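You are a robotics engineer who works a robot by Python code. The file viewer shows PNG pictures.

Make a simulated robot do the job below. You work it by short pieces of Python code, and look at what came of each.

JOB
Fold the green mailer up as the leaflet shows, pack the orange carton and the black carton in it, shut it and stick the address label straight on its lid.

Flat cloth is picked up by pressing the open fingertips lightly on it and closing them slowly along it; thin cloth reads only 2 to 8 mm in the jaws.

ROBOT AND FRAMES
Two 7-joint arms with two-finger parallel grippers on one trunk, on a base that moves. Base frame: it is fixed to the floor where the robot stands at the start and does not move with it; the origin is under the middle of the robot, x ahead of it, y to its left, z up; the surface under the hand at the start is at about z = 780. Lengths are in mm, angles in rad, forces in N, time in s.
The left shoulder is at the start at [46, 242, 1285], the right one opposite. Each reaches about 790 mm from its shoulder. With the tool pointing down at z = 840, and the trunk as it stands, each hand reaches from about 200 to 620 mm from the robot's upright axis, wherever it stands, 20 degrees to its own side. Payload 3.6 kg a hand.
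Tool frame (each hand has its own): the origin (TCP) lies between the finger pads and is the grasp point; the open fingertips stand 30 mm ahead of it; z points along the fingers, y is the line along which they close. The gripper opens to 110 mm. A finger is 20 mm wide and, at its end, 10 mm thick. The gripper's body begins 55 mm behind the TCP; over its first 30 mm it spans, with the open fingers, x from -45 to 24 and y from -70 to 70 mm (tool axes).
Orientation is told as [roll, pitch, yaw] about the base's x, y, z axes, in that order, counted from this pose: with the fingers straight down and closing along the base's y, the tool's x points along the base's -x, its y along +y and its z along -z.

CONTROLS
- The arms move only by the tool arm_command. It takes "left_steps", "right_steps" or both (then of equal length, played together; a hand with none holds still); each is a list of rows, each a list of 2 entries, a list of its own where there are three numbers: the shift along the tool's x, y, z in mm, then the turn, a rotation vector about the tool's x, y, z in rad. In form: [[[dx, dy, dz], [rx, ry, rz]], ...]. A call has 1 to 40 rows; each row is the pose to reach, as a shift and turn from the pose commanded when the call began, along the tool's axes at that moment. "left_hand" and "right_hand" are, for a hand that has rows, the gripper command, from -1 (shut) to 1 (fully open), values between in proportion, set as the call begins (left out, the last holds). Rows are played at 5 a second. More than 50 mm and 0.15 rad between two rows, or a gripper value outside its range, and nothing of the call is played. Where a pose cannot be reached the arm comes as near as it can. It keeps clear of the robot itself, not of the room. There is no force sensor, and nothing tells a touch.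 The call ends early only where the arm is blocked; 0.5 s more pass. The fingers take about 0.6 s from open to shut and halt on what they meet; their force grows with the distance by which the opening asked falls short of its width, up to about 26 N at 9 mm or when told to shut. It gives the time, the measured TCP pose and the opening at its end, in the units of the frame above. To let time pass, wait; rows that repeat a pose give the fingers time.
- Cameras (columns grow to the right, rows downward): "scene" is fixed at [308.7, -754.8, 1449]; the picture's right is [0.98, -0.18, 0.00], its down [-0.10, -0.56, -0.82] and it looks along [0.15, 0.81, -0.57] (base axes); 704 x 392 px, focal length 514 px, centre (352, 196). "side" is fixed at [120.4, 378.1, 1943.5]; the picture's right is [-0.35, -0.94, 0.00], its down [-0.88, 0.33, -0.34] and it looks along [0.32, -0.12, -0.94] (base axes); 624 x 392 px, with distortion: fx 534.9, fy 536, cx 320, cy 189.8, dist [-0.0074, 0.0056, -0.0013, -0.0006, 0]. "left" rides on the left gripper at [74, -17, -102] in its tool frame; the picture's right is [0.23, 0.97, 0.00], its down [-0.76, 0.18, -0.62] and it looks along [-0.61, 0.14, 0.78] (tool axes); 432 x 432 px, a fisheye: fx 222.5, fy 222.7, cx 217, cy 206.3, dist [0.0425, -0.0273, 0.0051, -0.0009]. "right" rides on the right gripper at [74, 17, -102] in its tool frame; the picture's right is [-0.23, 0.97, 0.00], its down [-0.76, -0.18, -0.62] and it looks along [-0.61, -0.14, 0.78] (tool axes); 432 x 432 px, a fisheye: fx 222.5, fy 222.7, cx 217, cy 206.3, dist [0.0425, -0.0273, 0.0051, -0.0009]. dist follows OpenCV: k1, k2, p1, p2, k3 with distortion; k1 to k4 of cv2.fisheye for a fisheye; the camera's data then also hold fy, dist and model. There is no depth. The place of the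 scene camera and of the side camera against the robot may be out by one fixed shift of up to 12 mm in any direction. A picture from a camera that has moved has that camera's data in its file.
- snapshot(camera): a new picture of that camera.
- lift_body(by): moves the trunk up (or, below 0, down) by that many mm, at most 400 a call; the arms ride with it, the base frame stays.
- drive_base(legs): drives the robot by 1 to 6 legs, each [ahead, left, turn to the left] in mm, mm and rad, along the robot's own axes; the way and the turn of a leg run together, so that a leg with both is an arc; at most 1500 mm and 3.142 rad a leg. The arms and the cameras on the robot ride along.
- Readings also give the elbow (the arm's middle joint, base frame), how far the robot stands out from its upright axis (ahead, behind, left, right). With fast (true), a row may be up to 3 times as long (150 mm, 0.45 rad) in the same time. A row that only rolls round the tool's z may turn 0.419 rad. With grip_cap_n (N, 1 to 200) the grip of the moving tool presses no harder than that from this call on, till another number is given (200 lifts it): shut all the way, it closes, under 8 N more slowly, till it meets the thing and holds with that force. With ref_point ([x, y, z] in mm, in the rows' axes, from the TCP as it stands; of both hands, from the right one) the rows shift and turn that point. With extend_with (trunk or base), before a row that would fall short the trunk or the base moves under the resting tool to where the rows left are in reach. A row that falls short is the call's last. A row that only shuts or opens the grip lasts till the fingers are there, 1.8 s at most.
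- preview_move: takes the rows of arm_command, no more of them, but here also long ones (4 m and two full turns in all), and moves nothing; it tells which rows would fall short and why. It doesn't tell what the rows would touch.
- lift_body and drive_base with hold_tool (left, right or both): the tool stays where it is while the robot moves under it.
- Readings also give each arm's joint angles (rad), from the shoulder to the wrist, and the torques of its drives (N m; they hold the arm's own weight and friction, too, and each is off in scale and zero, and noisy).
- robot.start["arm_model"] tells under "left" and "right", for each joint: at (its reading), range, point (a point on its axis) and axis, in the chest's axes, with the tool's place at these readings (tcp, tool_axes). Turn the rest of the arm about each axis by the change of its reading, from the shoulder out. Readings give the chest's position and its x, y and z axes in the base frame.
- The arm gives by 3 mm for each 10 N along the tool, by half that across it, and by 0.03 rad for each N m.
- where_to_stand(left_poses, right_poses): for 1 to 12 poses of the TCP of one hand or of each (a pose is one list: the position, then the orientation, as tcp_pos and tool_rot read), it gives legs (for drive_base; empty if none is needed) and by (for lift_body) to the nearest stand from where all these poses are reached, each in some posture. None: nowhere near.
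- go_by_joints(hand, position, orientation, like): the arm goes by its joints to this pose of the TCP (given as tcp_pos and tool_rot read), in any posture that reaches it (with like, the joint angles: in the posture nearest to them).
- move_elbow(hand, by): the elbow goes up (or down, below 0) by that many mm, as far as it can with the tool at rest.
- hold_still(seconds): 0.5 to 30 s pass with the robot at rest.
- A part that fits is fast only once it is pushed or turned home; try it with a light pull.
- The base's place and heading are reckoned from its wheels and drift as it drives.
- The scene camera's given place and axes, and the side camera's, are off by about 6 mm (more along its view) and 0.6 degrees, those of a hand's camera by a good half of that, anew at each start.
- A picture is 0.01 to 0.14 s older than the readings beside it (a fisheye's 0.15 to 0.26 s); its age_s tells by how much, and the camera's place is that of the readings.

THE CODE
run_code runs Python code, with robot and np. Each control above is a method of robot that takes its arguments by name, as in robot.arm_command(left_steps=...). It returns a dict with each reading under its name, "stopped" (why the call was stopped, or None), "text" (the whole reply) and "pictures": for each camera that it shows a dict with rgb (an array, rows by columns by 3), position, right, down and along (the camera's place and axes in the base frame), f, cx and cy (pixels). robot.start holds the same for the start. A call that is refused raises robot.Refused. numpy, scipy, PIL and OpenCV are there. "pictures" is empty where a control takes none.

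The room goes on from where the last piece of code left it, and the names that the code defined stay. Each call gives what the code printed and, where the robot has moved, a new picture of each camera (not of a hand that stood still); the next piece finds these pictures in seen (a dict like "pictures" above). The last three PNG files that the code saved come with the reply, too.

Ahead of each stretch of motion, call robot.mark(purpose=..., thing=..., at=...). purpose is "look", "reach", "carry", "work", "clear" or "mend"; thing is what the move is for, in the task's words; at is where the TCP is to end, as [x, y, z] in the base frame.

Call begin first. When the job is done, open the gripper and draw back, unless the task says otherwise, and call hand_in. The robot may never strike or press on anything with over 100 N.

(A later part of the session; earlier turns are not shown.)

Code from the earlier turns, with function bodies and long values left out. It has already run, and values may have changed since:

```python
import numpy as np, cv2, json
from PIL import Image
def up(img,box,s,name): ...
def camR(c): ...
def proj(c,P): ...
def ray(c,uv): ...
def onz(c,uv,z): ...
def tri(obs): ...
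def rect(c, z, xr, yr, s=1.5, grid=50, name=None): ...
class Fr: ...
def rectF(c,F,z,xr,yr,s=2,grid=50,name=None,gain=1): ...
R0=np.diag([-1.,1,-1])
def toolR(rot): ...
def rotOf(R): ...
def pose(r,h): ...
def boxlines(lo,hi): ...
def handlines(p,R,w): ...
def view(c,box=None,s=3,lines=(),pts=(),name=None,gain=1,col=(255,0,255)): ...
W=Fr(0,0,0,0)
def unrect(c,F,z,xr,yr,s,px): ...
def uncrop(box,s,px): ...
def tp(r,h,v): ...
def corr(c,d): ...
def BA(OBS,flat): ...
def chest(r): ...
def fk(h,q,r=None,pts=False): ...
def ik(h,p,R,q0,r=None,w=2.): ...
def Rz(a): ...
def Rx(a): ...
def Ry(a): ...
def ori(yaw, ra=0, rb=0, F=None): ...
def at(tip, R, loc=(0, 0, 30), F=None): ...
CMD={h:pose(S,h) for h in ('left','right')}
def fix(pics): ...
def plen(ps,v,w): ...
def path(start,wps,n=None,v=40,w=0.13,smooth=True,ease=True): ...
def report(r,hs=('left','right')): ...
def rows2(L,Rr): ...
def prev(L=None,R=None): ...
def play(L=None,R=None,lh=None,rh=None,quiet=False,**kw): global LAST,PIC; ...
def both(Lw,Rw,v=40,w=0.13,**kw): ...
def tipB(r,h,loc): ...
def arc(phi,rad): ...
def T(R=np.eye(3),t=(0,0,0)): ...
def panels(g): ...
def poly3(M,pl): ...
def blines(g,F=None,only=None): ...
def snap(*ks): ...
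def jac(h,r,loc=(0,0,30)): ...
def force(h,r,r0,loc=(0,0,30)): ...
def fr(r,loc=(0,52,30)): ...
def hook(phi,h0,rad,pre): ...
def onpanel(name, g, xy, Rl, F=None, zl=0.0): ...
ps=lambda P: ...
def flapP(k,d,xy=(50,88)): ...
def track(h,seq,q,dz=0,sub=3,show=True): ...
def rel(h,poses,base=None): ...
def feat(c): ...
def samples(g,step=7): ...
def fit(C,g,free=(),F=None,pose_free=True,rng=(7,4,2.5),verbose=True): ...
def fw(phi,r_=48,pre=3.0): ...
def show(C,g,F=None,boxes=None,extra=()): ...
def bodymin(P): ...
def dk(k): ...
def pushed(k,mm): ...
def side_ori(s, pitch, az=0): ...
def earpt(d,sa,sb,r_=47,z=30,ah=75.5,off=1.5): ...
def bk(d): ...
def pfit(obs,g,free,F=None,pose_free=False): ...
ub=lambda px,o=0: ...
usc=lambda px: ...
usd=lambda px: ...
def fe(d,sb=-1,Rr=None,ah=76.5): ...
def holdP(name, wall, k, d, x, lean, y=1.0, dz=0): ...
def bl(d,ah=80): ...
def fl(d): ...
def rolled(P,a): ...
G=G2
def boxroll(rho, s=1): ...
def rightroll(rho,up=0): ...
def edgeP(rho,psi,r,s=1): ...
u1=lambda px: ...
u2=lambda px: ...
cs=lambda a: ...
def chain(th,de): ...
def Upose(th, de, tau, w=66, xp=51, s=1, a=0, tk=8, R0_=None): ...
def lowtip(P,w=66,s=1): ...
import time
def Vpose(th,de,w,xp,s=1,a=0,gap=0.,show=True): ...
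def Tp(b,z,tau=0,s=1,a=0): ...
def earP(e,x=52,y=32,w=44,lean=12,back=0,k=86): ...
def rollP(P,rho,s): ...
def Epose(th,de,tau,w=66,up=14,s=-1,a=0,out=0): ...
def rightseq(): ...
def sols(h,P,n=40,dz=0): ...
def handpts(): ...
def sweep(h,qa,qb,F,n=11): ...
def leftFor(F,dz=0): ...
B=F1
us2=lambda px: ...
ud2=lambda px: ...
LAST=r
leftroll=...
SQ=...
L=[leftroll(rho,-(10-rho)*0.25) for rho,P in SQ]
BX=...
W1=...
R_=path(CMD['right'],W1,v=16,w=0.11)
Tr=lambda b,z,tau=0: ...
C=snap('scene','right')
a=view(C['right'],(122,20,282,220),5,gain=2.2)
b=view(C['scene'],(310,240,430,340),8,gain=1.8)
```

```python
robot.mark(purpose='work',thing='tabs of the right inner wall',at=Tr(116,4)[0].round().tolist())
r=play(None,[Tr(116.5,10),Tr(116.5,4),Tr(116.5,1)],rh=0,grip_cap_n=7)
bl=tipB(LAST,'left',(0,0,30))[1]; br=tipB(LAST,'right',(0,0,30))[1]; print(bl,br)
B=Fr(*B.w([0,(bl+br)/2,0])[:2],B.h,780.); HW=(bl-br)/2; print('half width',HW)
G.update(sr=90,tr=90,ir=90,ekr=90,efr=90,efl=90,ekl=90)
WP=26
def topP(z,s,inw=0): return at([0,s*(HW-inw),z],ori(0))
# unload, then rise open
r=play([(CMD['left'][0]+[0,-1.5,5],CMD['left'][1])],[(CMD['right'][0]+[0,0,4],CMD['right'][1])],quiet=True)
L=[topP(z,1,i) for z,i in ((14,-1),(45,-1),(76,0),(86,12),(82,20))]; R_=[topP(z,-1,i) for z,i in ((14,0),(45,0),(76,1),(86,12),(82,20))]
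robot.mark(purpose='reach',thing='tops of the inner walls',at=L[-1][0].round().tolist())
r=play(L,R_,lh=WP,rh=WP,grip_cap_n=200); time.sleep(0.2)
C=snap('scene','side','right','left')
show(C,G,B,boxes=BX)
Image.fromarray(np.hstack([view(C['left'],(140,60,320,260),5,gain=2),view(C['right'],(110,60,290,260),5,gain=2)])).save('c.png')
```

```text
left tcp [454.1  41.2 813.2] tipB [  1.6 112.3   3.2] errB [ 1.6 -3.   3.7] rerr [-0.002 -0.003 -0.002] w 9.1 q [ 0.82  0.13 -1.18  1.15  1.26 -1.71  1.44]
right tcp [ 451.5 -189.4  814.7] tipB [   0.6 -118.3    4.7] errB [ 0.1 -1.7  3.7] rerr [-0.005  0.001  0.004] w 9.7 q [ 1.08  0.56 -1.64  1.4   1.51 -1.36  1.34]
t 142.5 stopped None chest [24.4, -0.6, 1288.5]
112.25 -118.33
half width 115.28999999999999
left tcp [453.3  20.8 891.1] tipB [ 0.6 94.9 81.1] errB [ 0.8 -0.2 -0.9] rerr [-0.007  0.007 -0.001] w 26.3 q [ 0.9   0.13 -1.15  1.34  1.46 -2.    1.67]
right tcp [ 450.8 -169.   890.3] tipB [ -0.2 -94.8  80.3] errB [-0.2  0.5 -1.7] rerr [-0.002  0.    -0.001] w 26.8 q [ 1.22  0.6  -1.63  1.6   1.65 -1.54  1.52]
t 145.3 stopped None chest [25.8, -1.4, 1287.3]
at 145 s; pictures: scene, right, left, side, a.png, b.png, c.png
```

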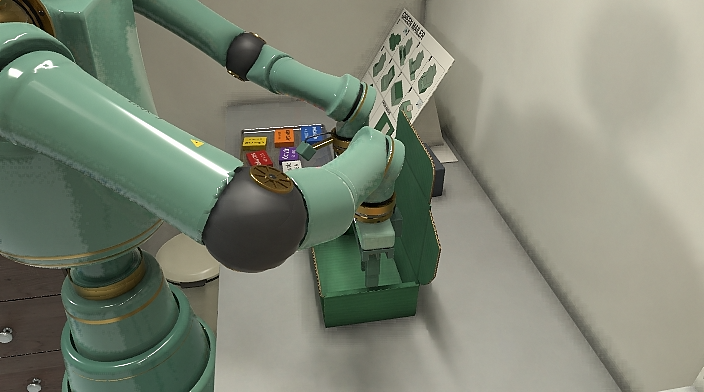

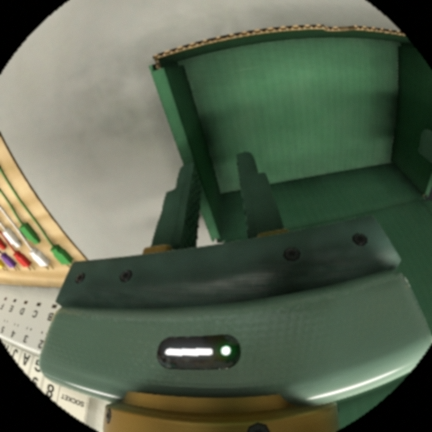

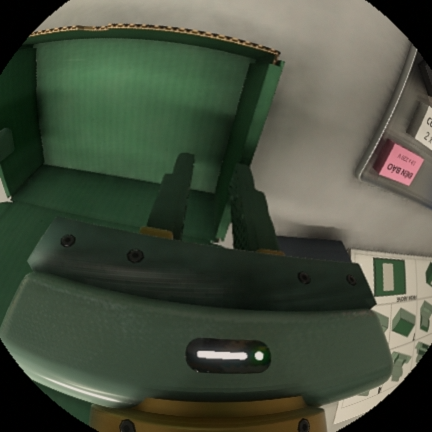

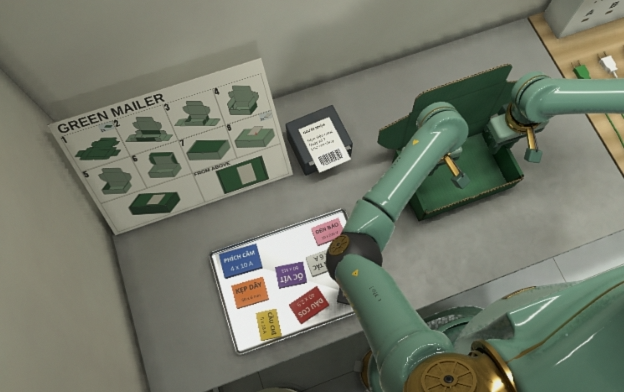

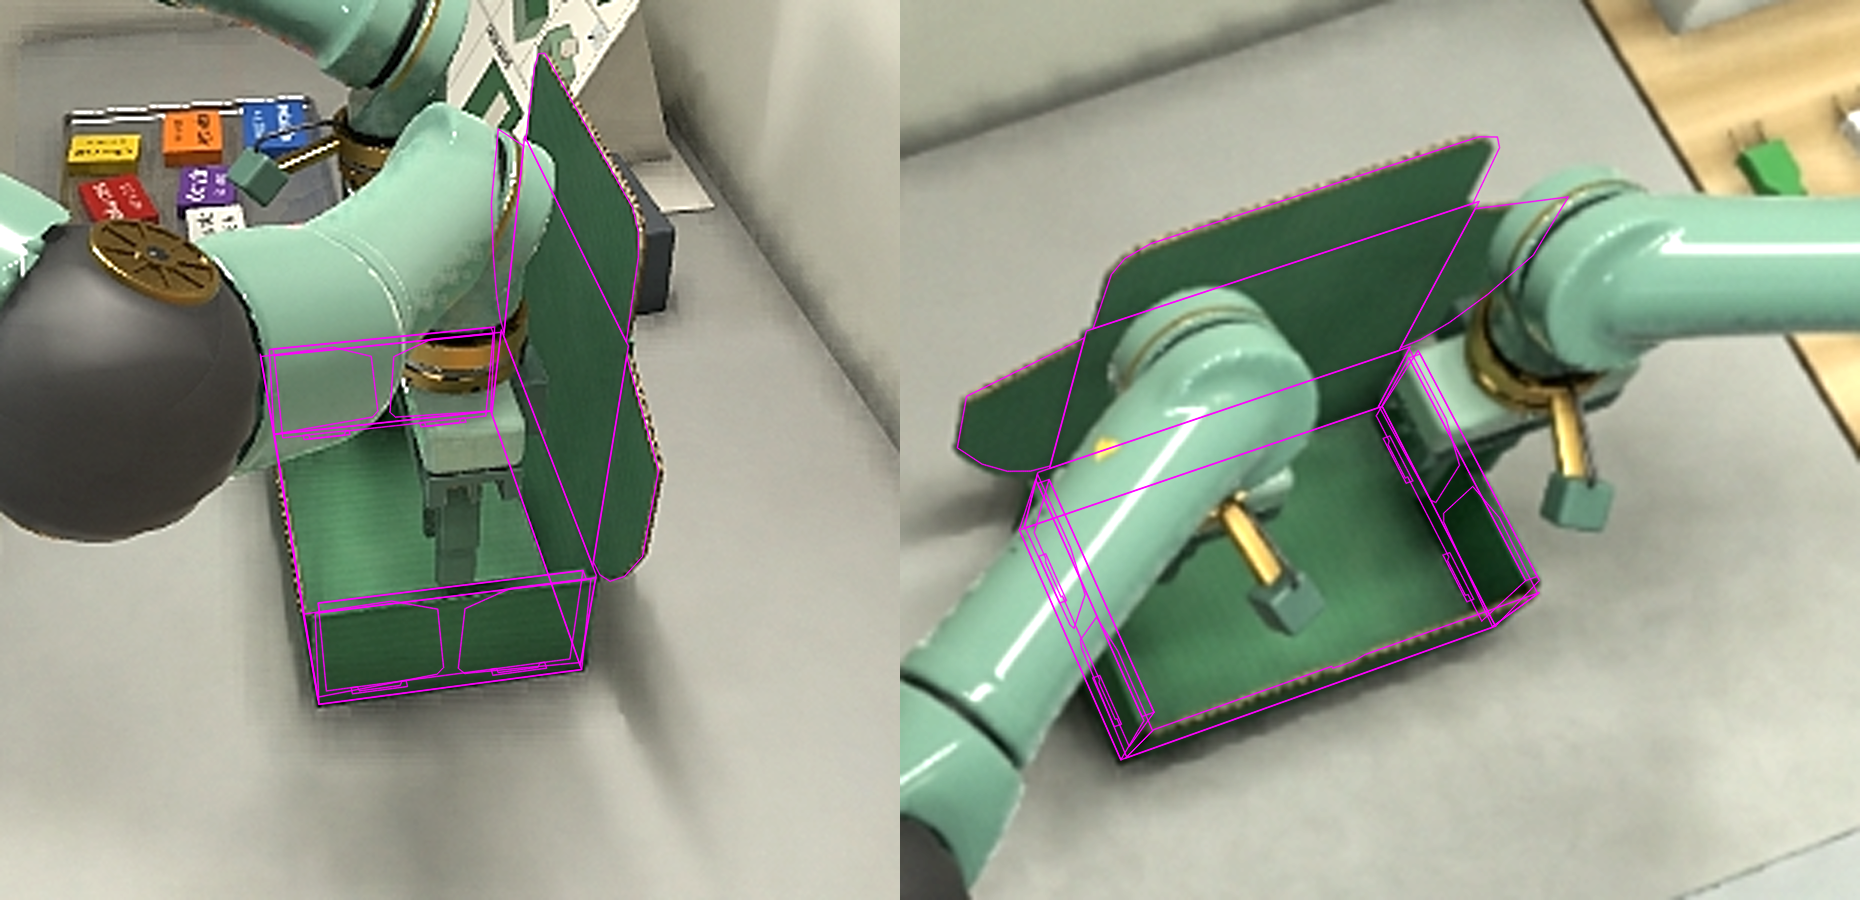

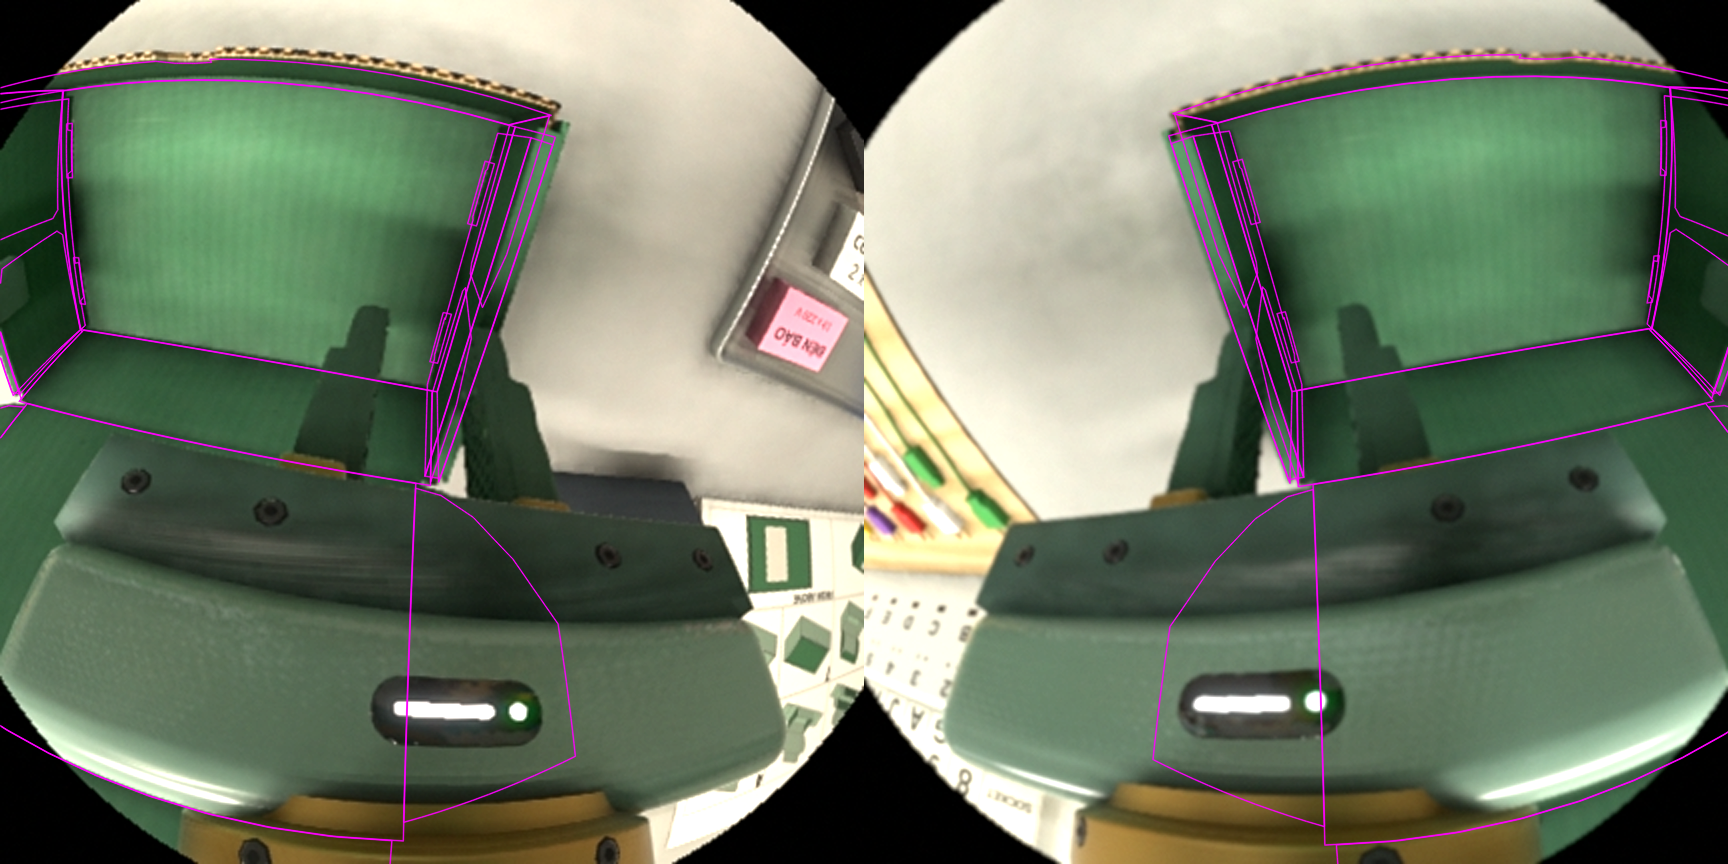

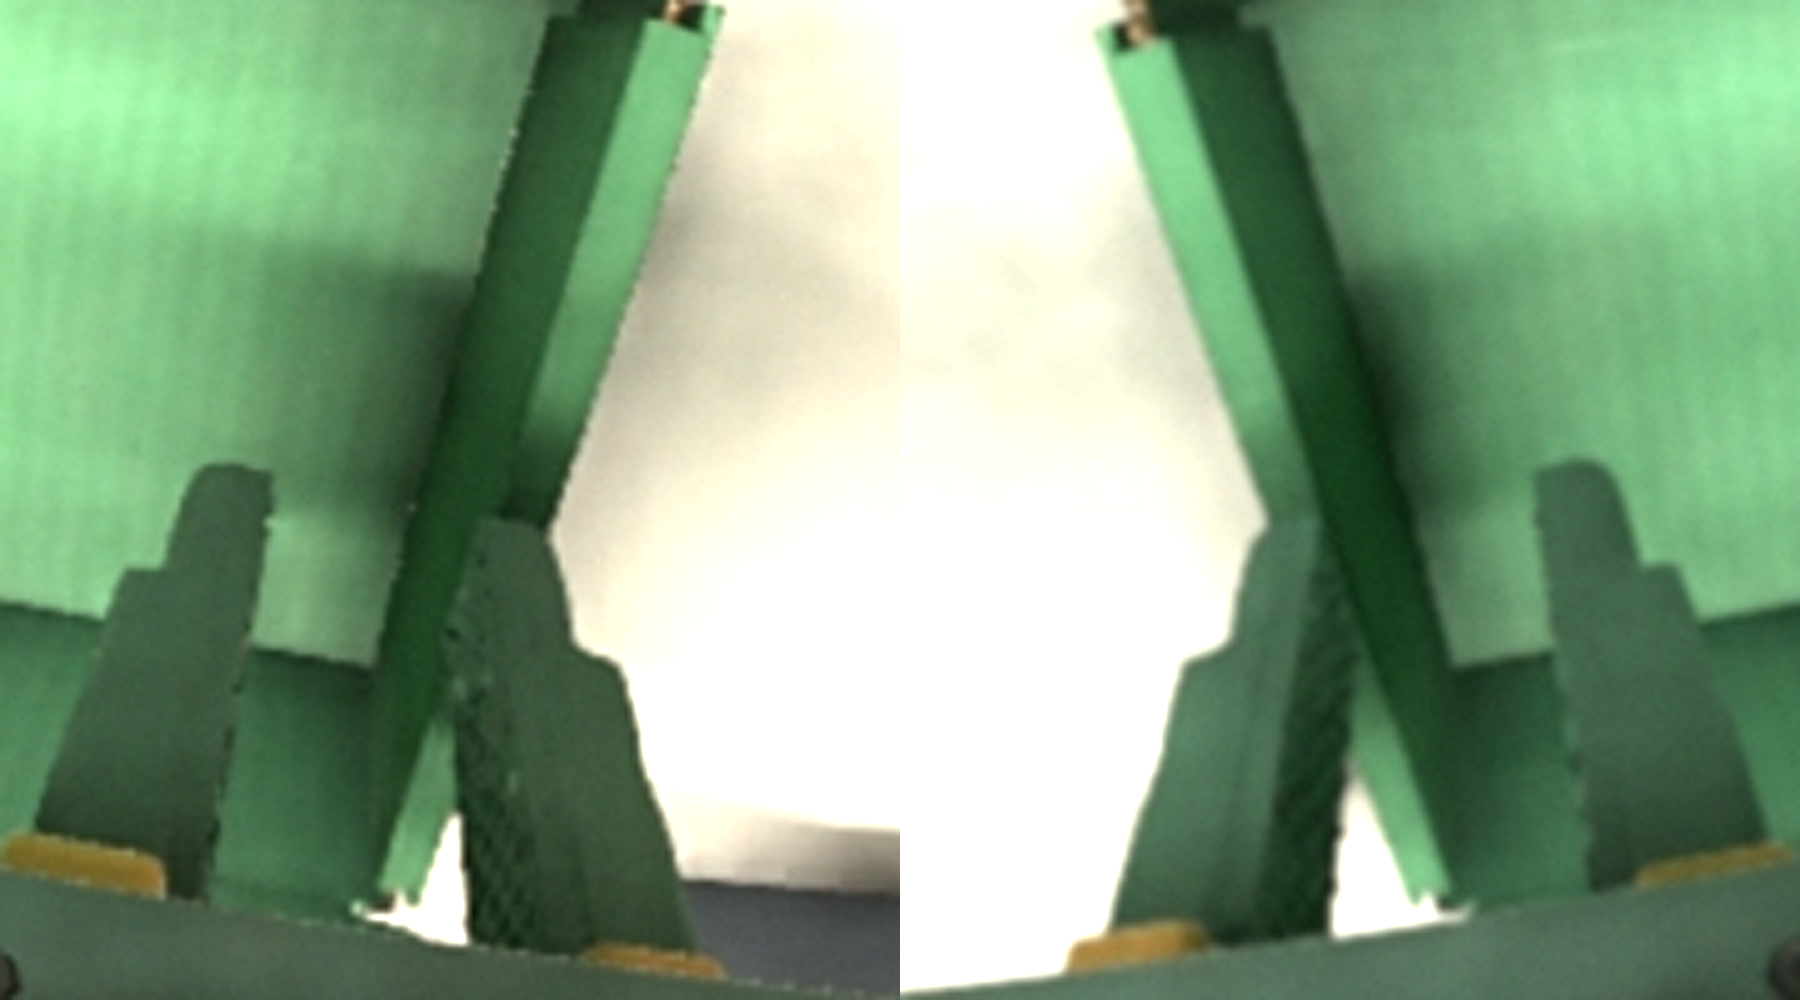

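```python
r0=LAST
robot.mark(purpose='work',thing='tops of the inner walls',at=topP(66,1,21)[0].round().tolist())
r=play([topP(z,1,20.5) for z in (75,69,65,65)],[topP(z,-1,21) for z in (76,70,66,66)])
print(force('left',r,r0,(0,17,30)),force('right',r,r0,(0,-17,30)))
time.sleep(0.2)
C=snap('scene','side','right','left')
Image.fromarray(np.hstack([view(C['left'],(140,40,320,240),5,gain=2),view(C['right'],(110,40,290,240),5,gain=2)])).save('c.png')
rectF(C['side'],W,797,(220,480),(180,530),s=3,name='a.png',gain=1.2)
rectF(C['scene'],W,797,(220,480),(180,530),s=3,name='b.png',gain=1.2)
print(W.__dict__)
```

```text
left tcp [453.4  18.9 882.4] tipB [ 1.  93.2 72.4] errB [ 1.  -1.6  7.4] rerr [ 0.001 -0.003 -0.   ] w 26.2 q [ 0.9   0.12 -1.16  1.3   1.42 -1.96  1.64]
right tcp [ 450.6 -166.6  883. ] tipB [ -0.3 -92.6  73. ] errB [-0.4  1.9  7. ] rerr [-0.007 -0.005 -0.002] w 26.8 q [ 1.2   0.58 -1.63  1.57  1.62 -1.52  1.51]
t 146.2 stopped None chest [23.3, 0.7, 1287.9]
(array([ -1.8,  -0.4, -17.4]), array([ 0.34, -1.09, -0.6 , -0.46, -0.02, -0.08, -0.01])) (array([  1.2,  -0.1, -13.7]), array([ 0.66, -0.6 , -0.69, -0.05, -0.01, -0.02,  0.11]))
{'o': array([0., 0., 0.]), 'h': 0, 'R': array([[1., 0., 0.],
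       [0., 1., 0.],
       [0., 0., 1.]])}
at 146 s; pictures: scene, right, left, side, c.png, a.png, b.png
```

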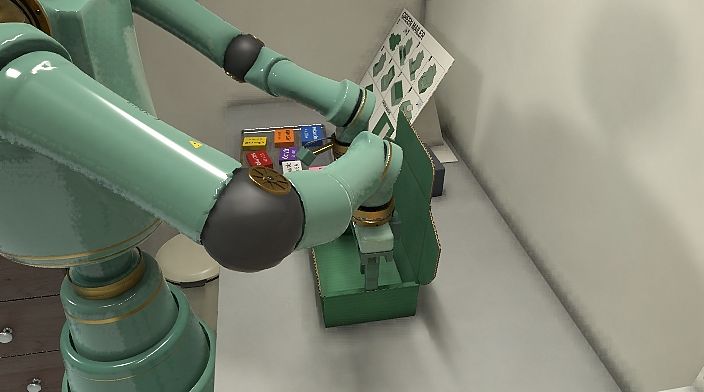

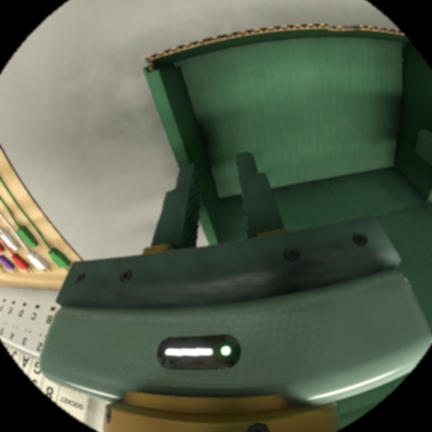

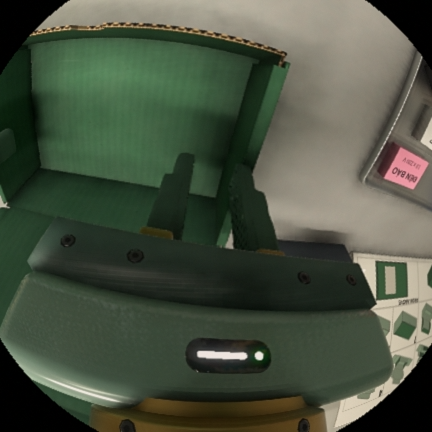

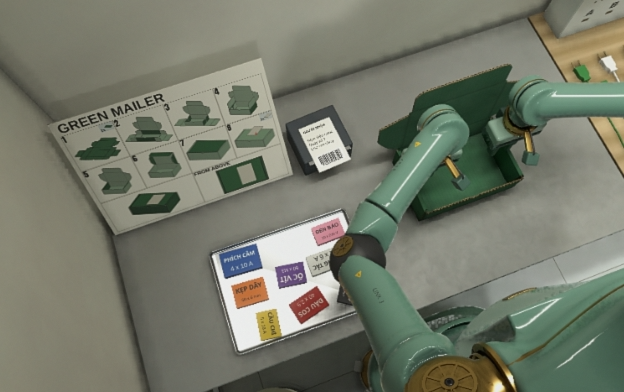

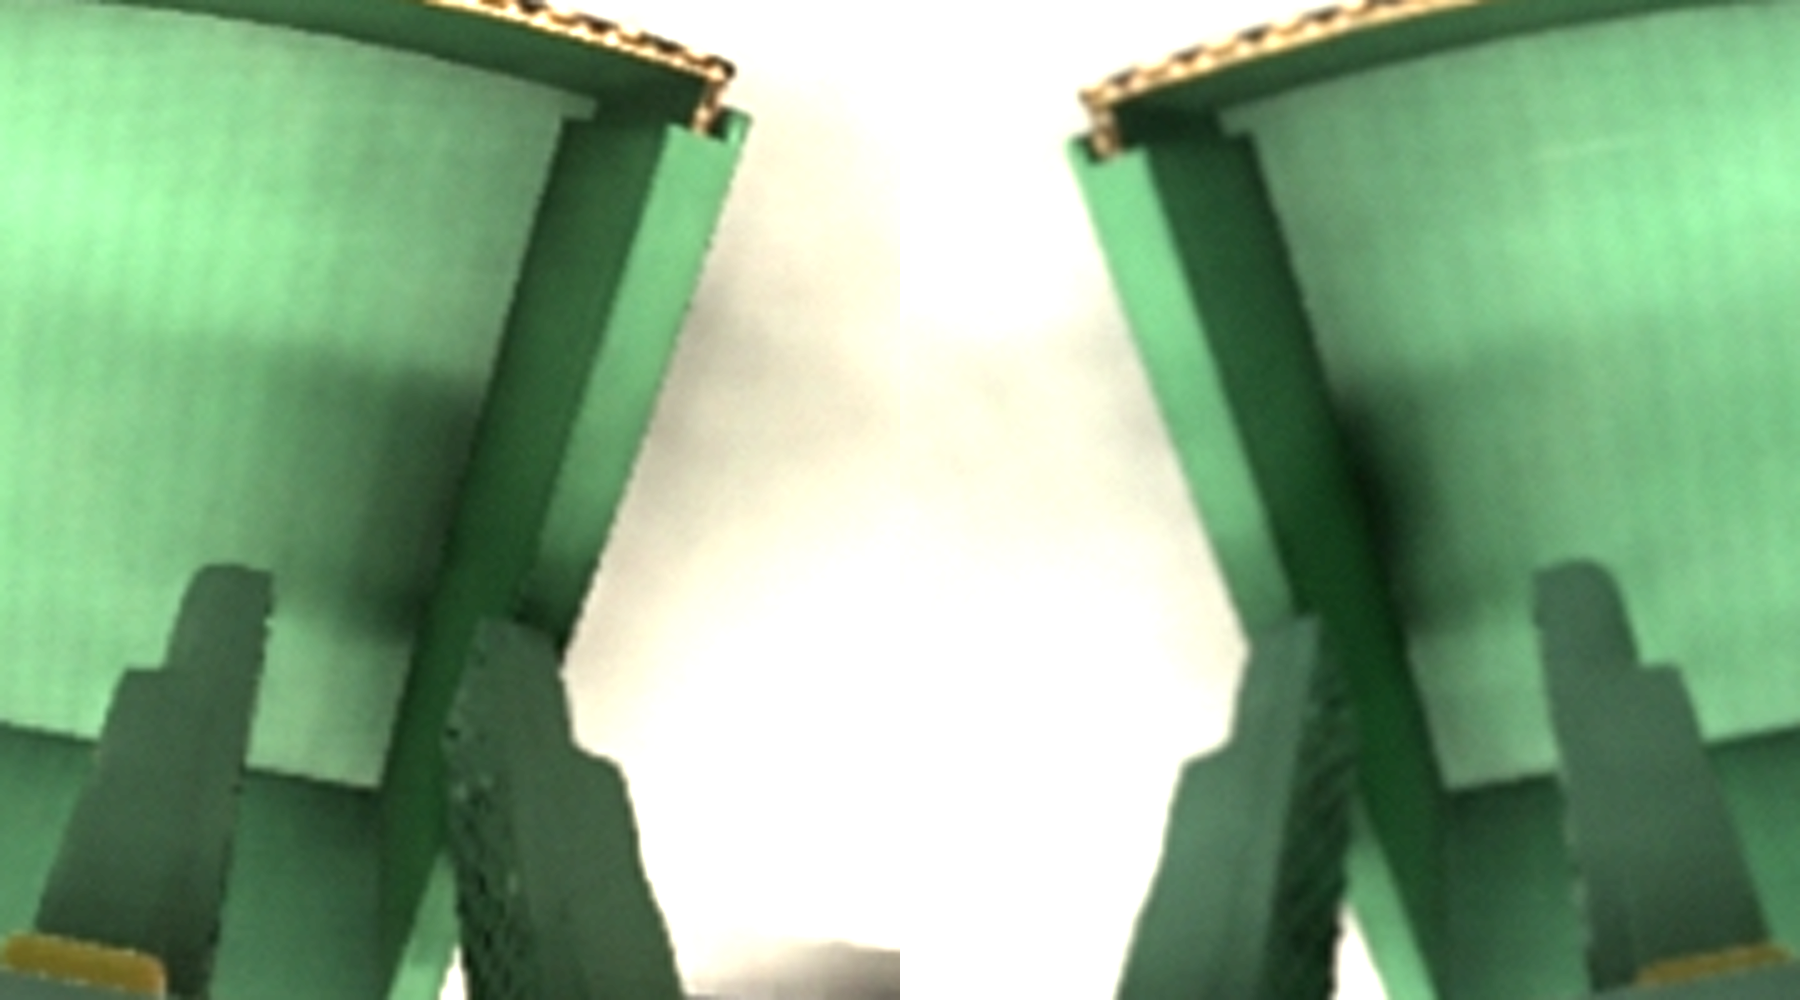

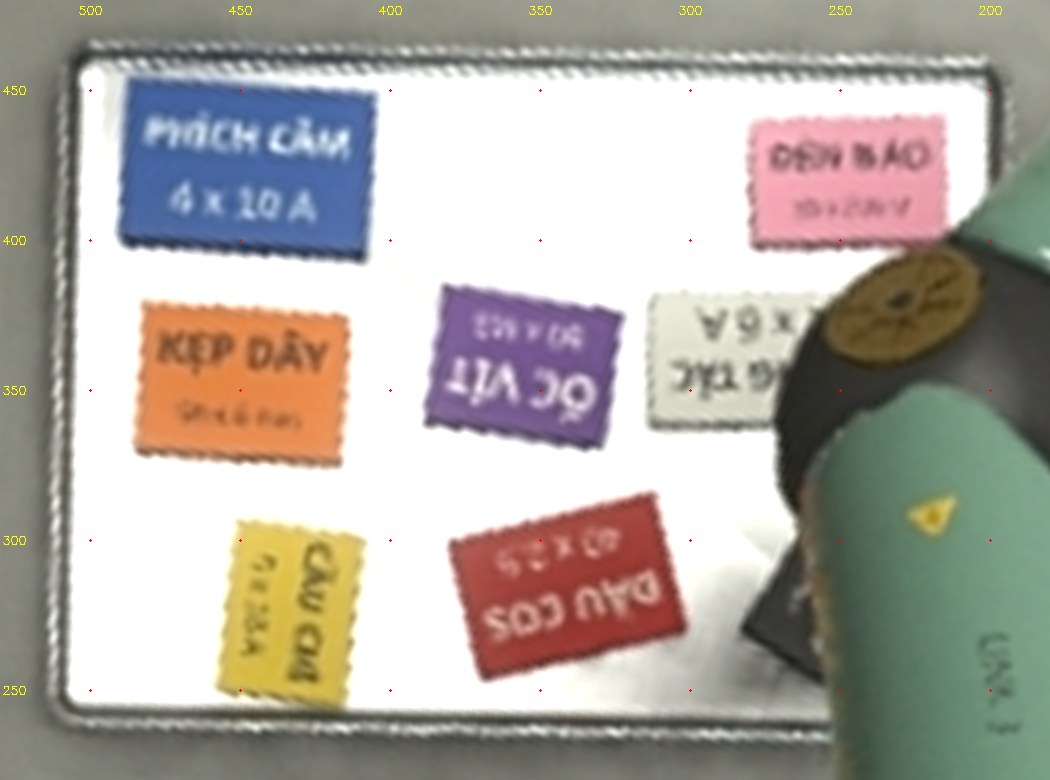

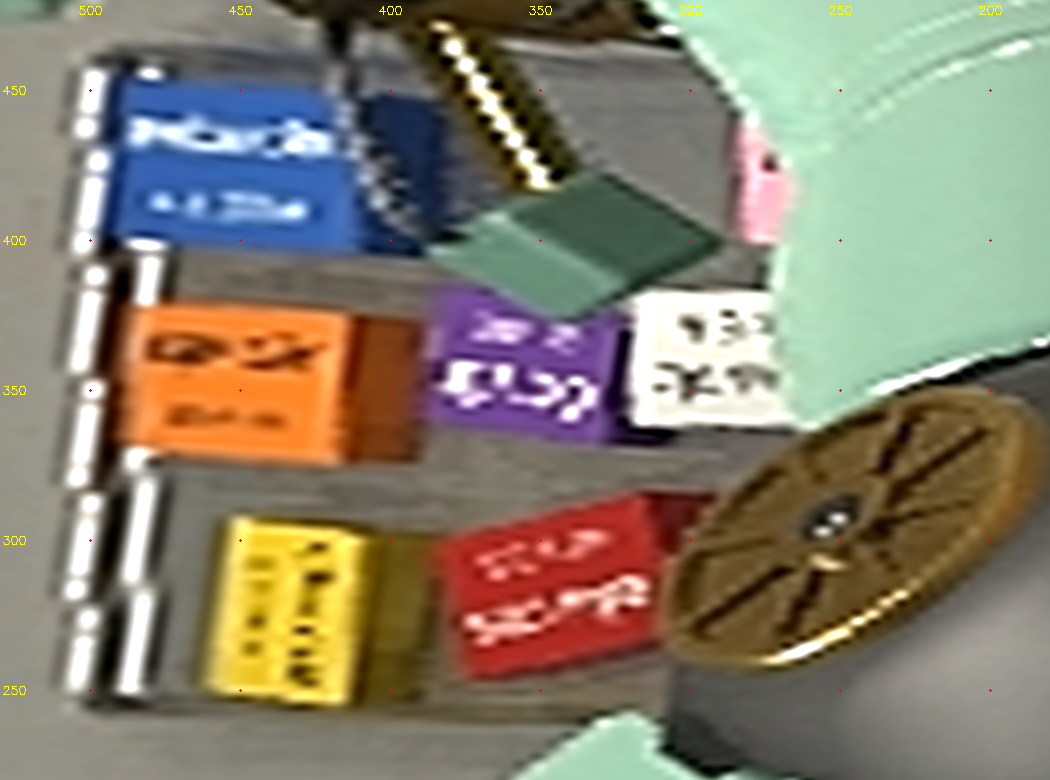

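```python
F1,g1=fit(C,G,free=('k','f'))
G.update(k=g1['k'],f=g1['f'])
def dustP(s,d=0,lam=0,x=40,y=100,lean=12,g=None,F=None,zl=0):
    n='dl' if s>0 else 'dr'; F=F or B; M=panels(dict(g or G,lid=lam,**{n:d}))[n][0]; sg=np.sign(panels({})[n][1][3][1])
    ex,ey=M[:3,0],M[:3,1]*sg; c,sn=np.cos(np.radians(lean)),np.sin(np.radians(lean))
    z=-(ey*c+ex*sn); xa=ex*c-ey*sn; R=F.R@np.stack([xa,np.cross(z,xa),z],1)
    return at((M@[x,sg*y,zl,1])[:3],R,F=F)
def wP(x,y,ztip,yaw): return np.array([x,y,ztip+30.]),Rz(yaw)@R0
OR=(352.3,449.3,-3.7)
Lw=[topP(95,1,16),at([-15,150,112],ori(0)),wP(385,330,865,-3),wP(OR[0],OR[1],828,OR[2])]
Rw=[topP(95,-1,16),at([0,-125,150],ori(20,4)),at([22,-160,215],ori(60,9)),dustP(-1,x=47,y=150)]
L,R_=both(Lw,Rw,v=42,w=0.14); print(len(L),B.l(R_[-1][0]).round(1))
if prev(L,R_):
    robot.mark(purpose='reach',thing='orange carton',at=wP(OR[0],OR[1],785,0)[0].round().tolist())
    play(L[:1],R_[:1],quiet=True) if False else None
    r=play(L,R_); time.sleep(0.25)
    C=snap('scene','side','right','left')
    Image.fromarray(np.hstack([rectF(C['left'],W,797,(290,420),(380,520),s=6,grid=10,gain=1.2),rectF(C['side'],W,797,(220,350),(180,320),s=6,grid=10,gain=1.5)])).save('a.png')
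```

```text
fit [449.9 -73.6] 0.53 shift [-1.8  0.7] {'k': np.float64(86.7), 'f': np.float64(86.8)} rms 1.46 {'base': 69, 'f': 102, 'k': 14, 'efr': 14, 'efl': 9, 'ekr': 8, 'sr': 56, 'lid': 6, 'tuck': 53, 'dl': 22, 'dr': 20, 'ekl': 5, 'sl': 22, 'tr': 16, 'tl': 12}
14 [  89.1 -160.7  251.2]
preview: every row is in reach
left tcp [352.  450.2 857.6] tipB [-103.8  523.4   47.6] errB [-0.3  0.9 -0.4] rerr [-0.009  0.003  0.002] w 26.0 q [ 0.4   1.23 -0.83  1.69  1.55 -1.36  0.73]
right tcp [ 539.8 -235.5 1031.6] tipB [  87.5 -154.3  222.3] errB [0.2 0.2 0.4] rerr [-0.     0.002  0.002] w 26.8 q [ 1.35  0.67 -1.29  1.31  2.11 -1.84 -0.37]
t 149.4 stopped None chest [27.1, -0.1, 1287.1]
at 149 s; pictures: scene, right, left, side, a.png
```

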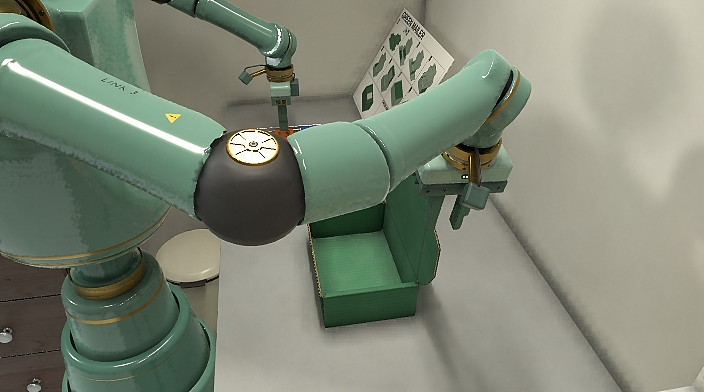

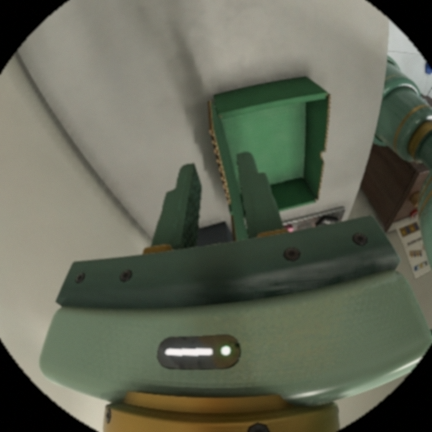

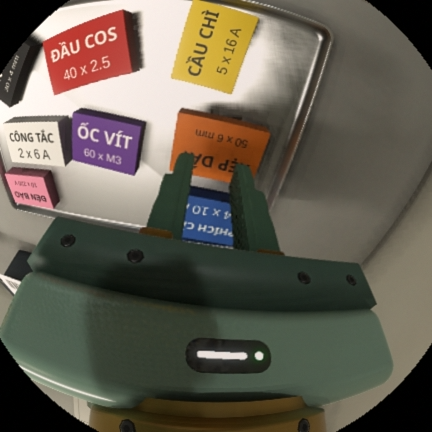

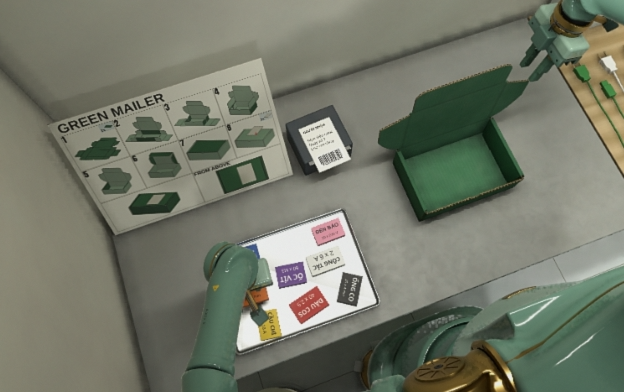

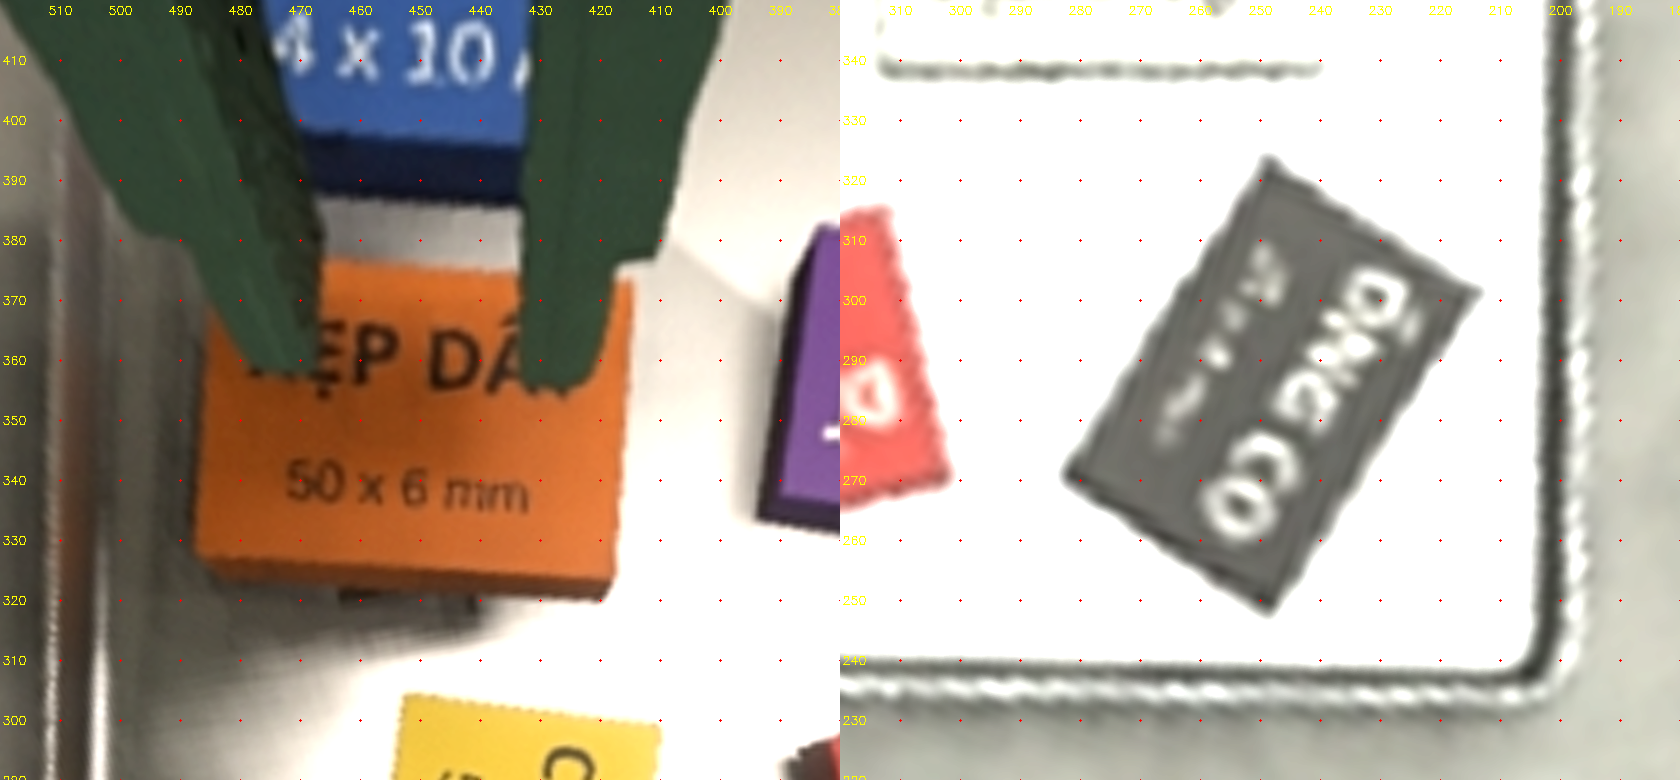

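```python
OR=(350.8,450.4,-3.4)
L=[wP(OR[0],OR[1],z,OR[2]) for z in (822,808,794,786.5,785.5)]
r=play(L,None,lh=80)
r=play([L[-1]],None,lh=0,grip_cap_n=15)
time.sleep(0.2); C=snap('left'); view(C['left'],None,2,name='a.png');
```

```text
left tcp [350.6 450.1 812.9] tipB [-105.2  523.5    2.9] errB [-0.2 -0.3 -2.6] rerr [-0.003  0.002 -0.002] w 79.8 q [ 0.35  1.13 -0.82  1.57  1.46 -1.3   0.66]
right tcp [ 539.4 -235.7 1031.3] tipB [  87.1 -154.5  222. ] errB [-0.2 -0.   0.1] rerr [-0.     0.001 -0.003] w 26.8 q [ 1.34  0.67 -1.29  1.32  2.11 -1.84 -0.37]
t 150.9 stopped None chest [26.9, -0.4, 1287.3]
left tcp [350.9 450.3 813.2] tipB [-104.9  523.5    3.2] errB [ 0.1 -0.1 -2.3] rerr [-0.008  0.002  0.001] w 69.3 q [ 0.35  1.13 -0.82  1.57  1.47 -1.3   0.66]
right tcp [ 539.6 -235.5 1031.4] tipB [  87.3 -154.3  222.1] errB [0.  0.2 0.2] rerr [-0.     0.001 -0.003] w 26.8 q [ 1.34  0.67 -1.29  1.32  2.11 -1.84 -0.37]
t 151.9 stopped None chest [27.0, -0.1, 1287.3]
at 152 s; pictures: scene, left, side, a.png
```

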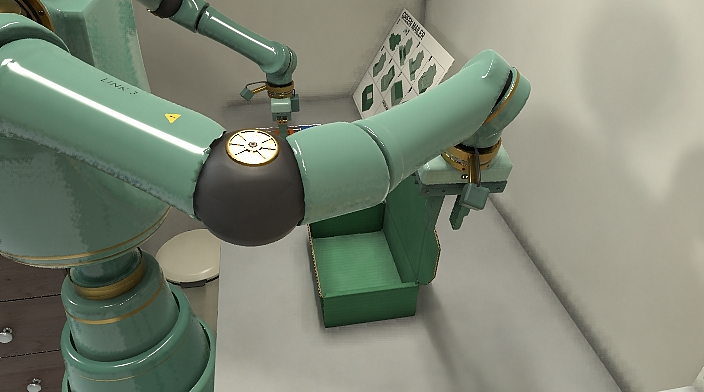

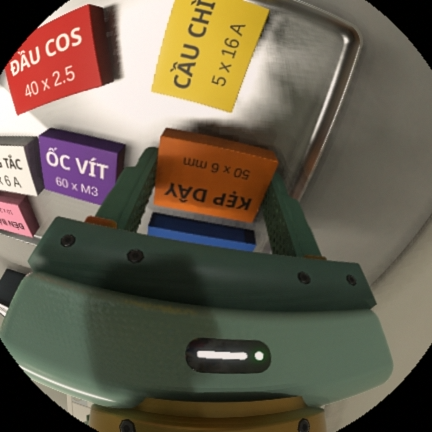

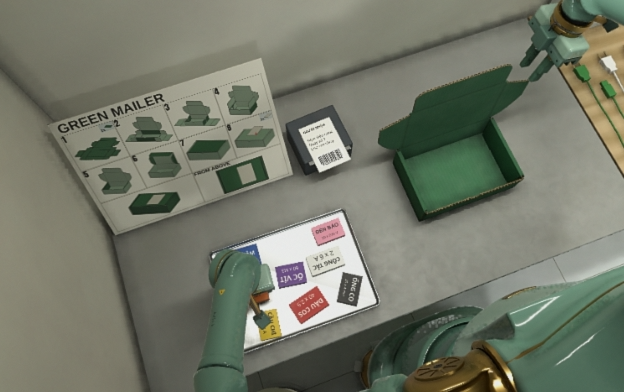

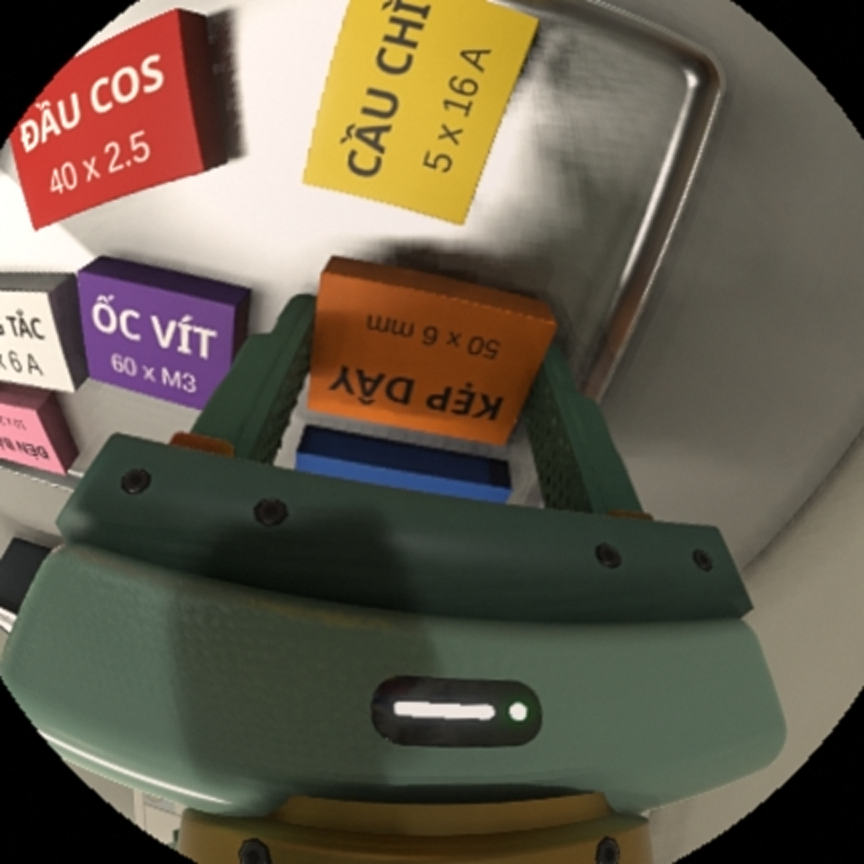

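```python
B=Fr(451.0,-73.8,np.radians(-0.1),780.); G.update(k=86.8,f=85.5)
Lw=[wP(351,448,815,-3.4),wP(365,400,862,-3),at([-30,190,112],ori(0)),at([-8,40,108],ori(0)),at([-3,-14,78],ori(0)),at([-3,-22,30],ori(0)),at([-3,-22,10],ori(0))]
L=path(CMD['left'],Lw,v=42)+[at([-3,-22,4.3],ori(0))]; print(len(L))
for P in L: print(B.l(P[0]+P[1]@[0,0,30]).round(0),end=' ')
if prev(L):
    robot.mark(purpose='carry',thing='orange carton',at=L[-1][0].round().tolist())
    r=play(L); time.sleep(0.2); C=snap('left'); view(C['left'],None,2,name='a.png',gain=1.4)
```

```text
19
[-101.  522.   33.] [-95. 501.  66.] [-85. 468.  83.] [-77. 435.  91.] [-69. 399.  97.] [-61. 360. 102.] [-53. 321. 106.] [-46. 280. 109.] [-39. 240. 111.] [-32. 200. 112.] [-25. 162. 112.] [-19. 122. 111.] [-13.  83. 110.] [ -9.  46. 108.] [-5.  6. 97.] [ -3. -17.  70.] [ -3. -22.  30.] [ -3. -22.  10.] [ -3. -22.   4.] preview: every row is in reach
left tcp [447.6 -97.1 813.8] tipB [ -3.4 -23.4   3.8] errB [-0.4 -1.3 -0.5] rerr [-0.002  0.002 -0.   ] w 69.3 q [ 0.94 -0.38 -1.26  0.5   1.19 -1.49  1.33]
right tcp [ 539.9 -235.6 1031.2] tipB [  87.5 -155.4  221.9] errB [ 0.3  0.1 -0. ] rerr [-0.     0.001 -0.003] w 26.8 q [ 1.35  0.67 -1.29  1.32  2.11 -1.84 -0.37]
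t 156.5 stopped None chest [27.5, -0.2, 1287.0]
at 156 s; pictures: scene, left, side, a.png
```

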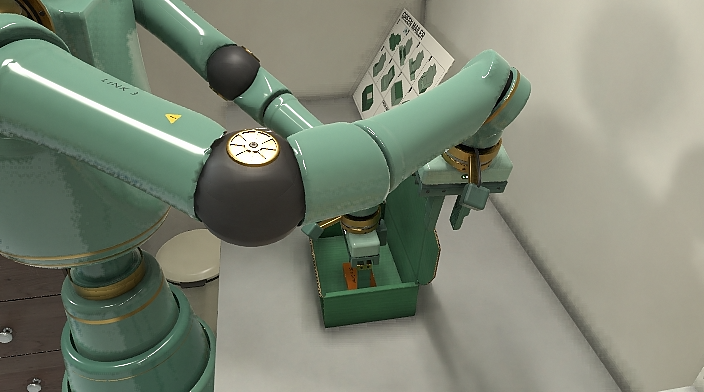

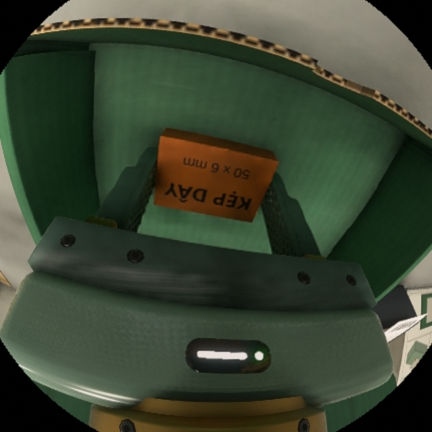

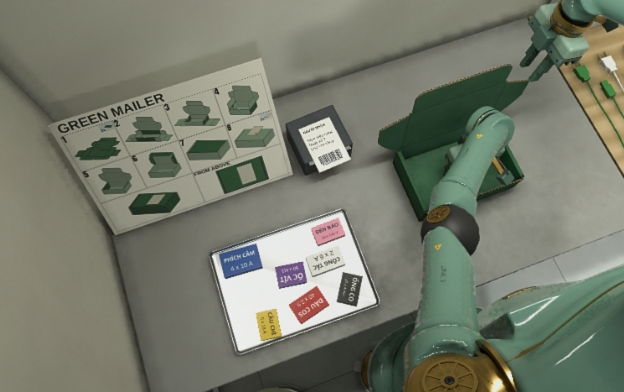

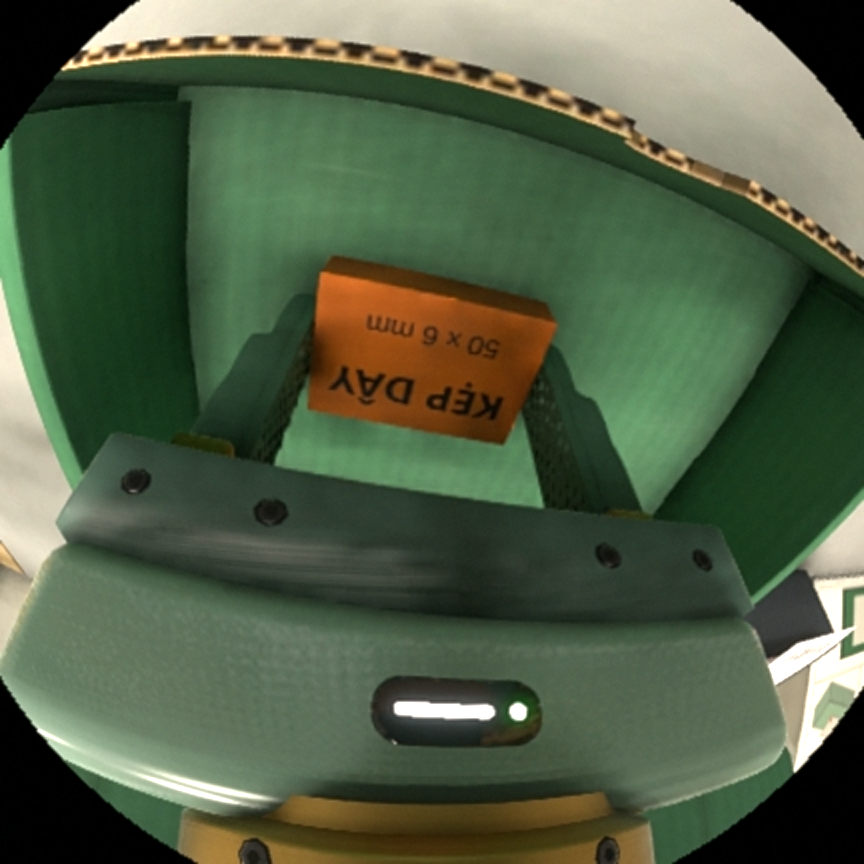

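```python
BK=(285.3,249.2,-32.8)
P0=CMD['left']
Lw=[at([-3,-22,35],ori(0)),at([-4,-14,82],ori(0)),at([-14,40,106],ori(-3)),at([-70,170,104],ori(-16)),wP(BK[0]+6,BK[1]-10,848,-30),wP(BK[0],BK[1],826,BK[2])]
L=[P0,at([-3,-22,6],ori(0))]+path(at([-3,-22,6],ori(0)),Lw,v=42); print(len(L))
if prev(L):
    robot.mark(purpose='clear',thing='orange carton',at=L[4][0].round().tolist())
    r=play(L[:3],None,lh=80,quiet=True) if False else None
    robot.mark(purpose='reach',thing='black carton',at=wP(BK[0],BK[1],785,0)[0].round().tolist())
    r=play(L,None,lh=80); time.sleep(0.25); C=snap('left','side')
    rectF(C['left'],W,797,(220,350),(180,320),s=6,grid=10,gain=1.3,name='a.png')
```

```text
15
preview: every row is in reach
left tcp [285.6 247.6 854.7] tipB [-166.   321.1   44.7] errB [ 0.3 -1.6 -1.3] rerr [-0.001  0.002 -0.004] w 80.1 q [ 0.44  0.97 -1.08  2.14  1.28 -1.71  1.01]
right tcp [ 539.7 -235.6 1031.2] tipB [  87.3 -155.4  221.9] errB [ 0.1  0.1 -0. ] rerr [-0.     0.001 -0.003] w 26.8 q [ 1.35  0.68 -1.29  1.32  2.11 -1.84 -0.37]
t 160.3 stopped None chest [27.4, -0.2, 1286.7]
at 160 s; pictures: scene, left, side, a.png
```

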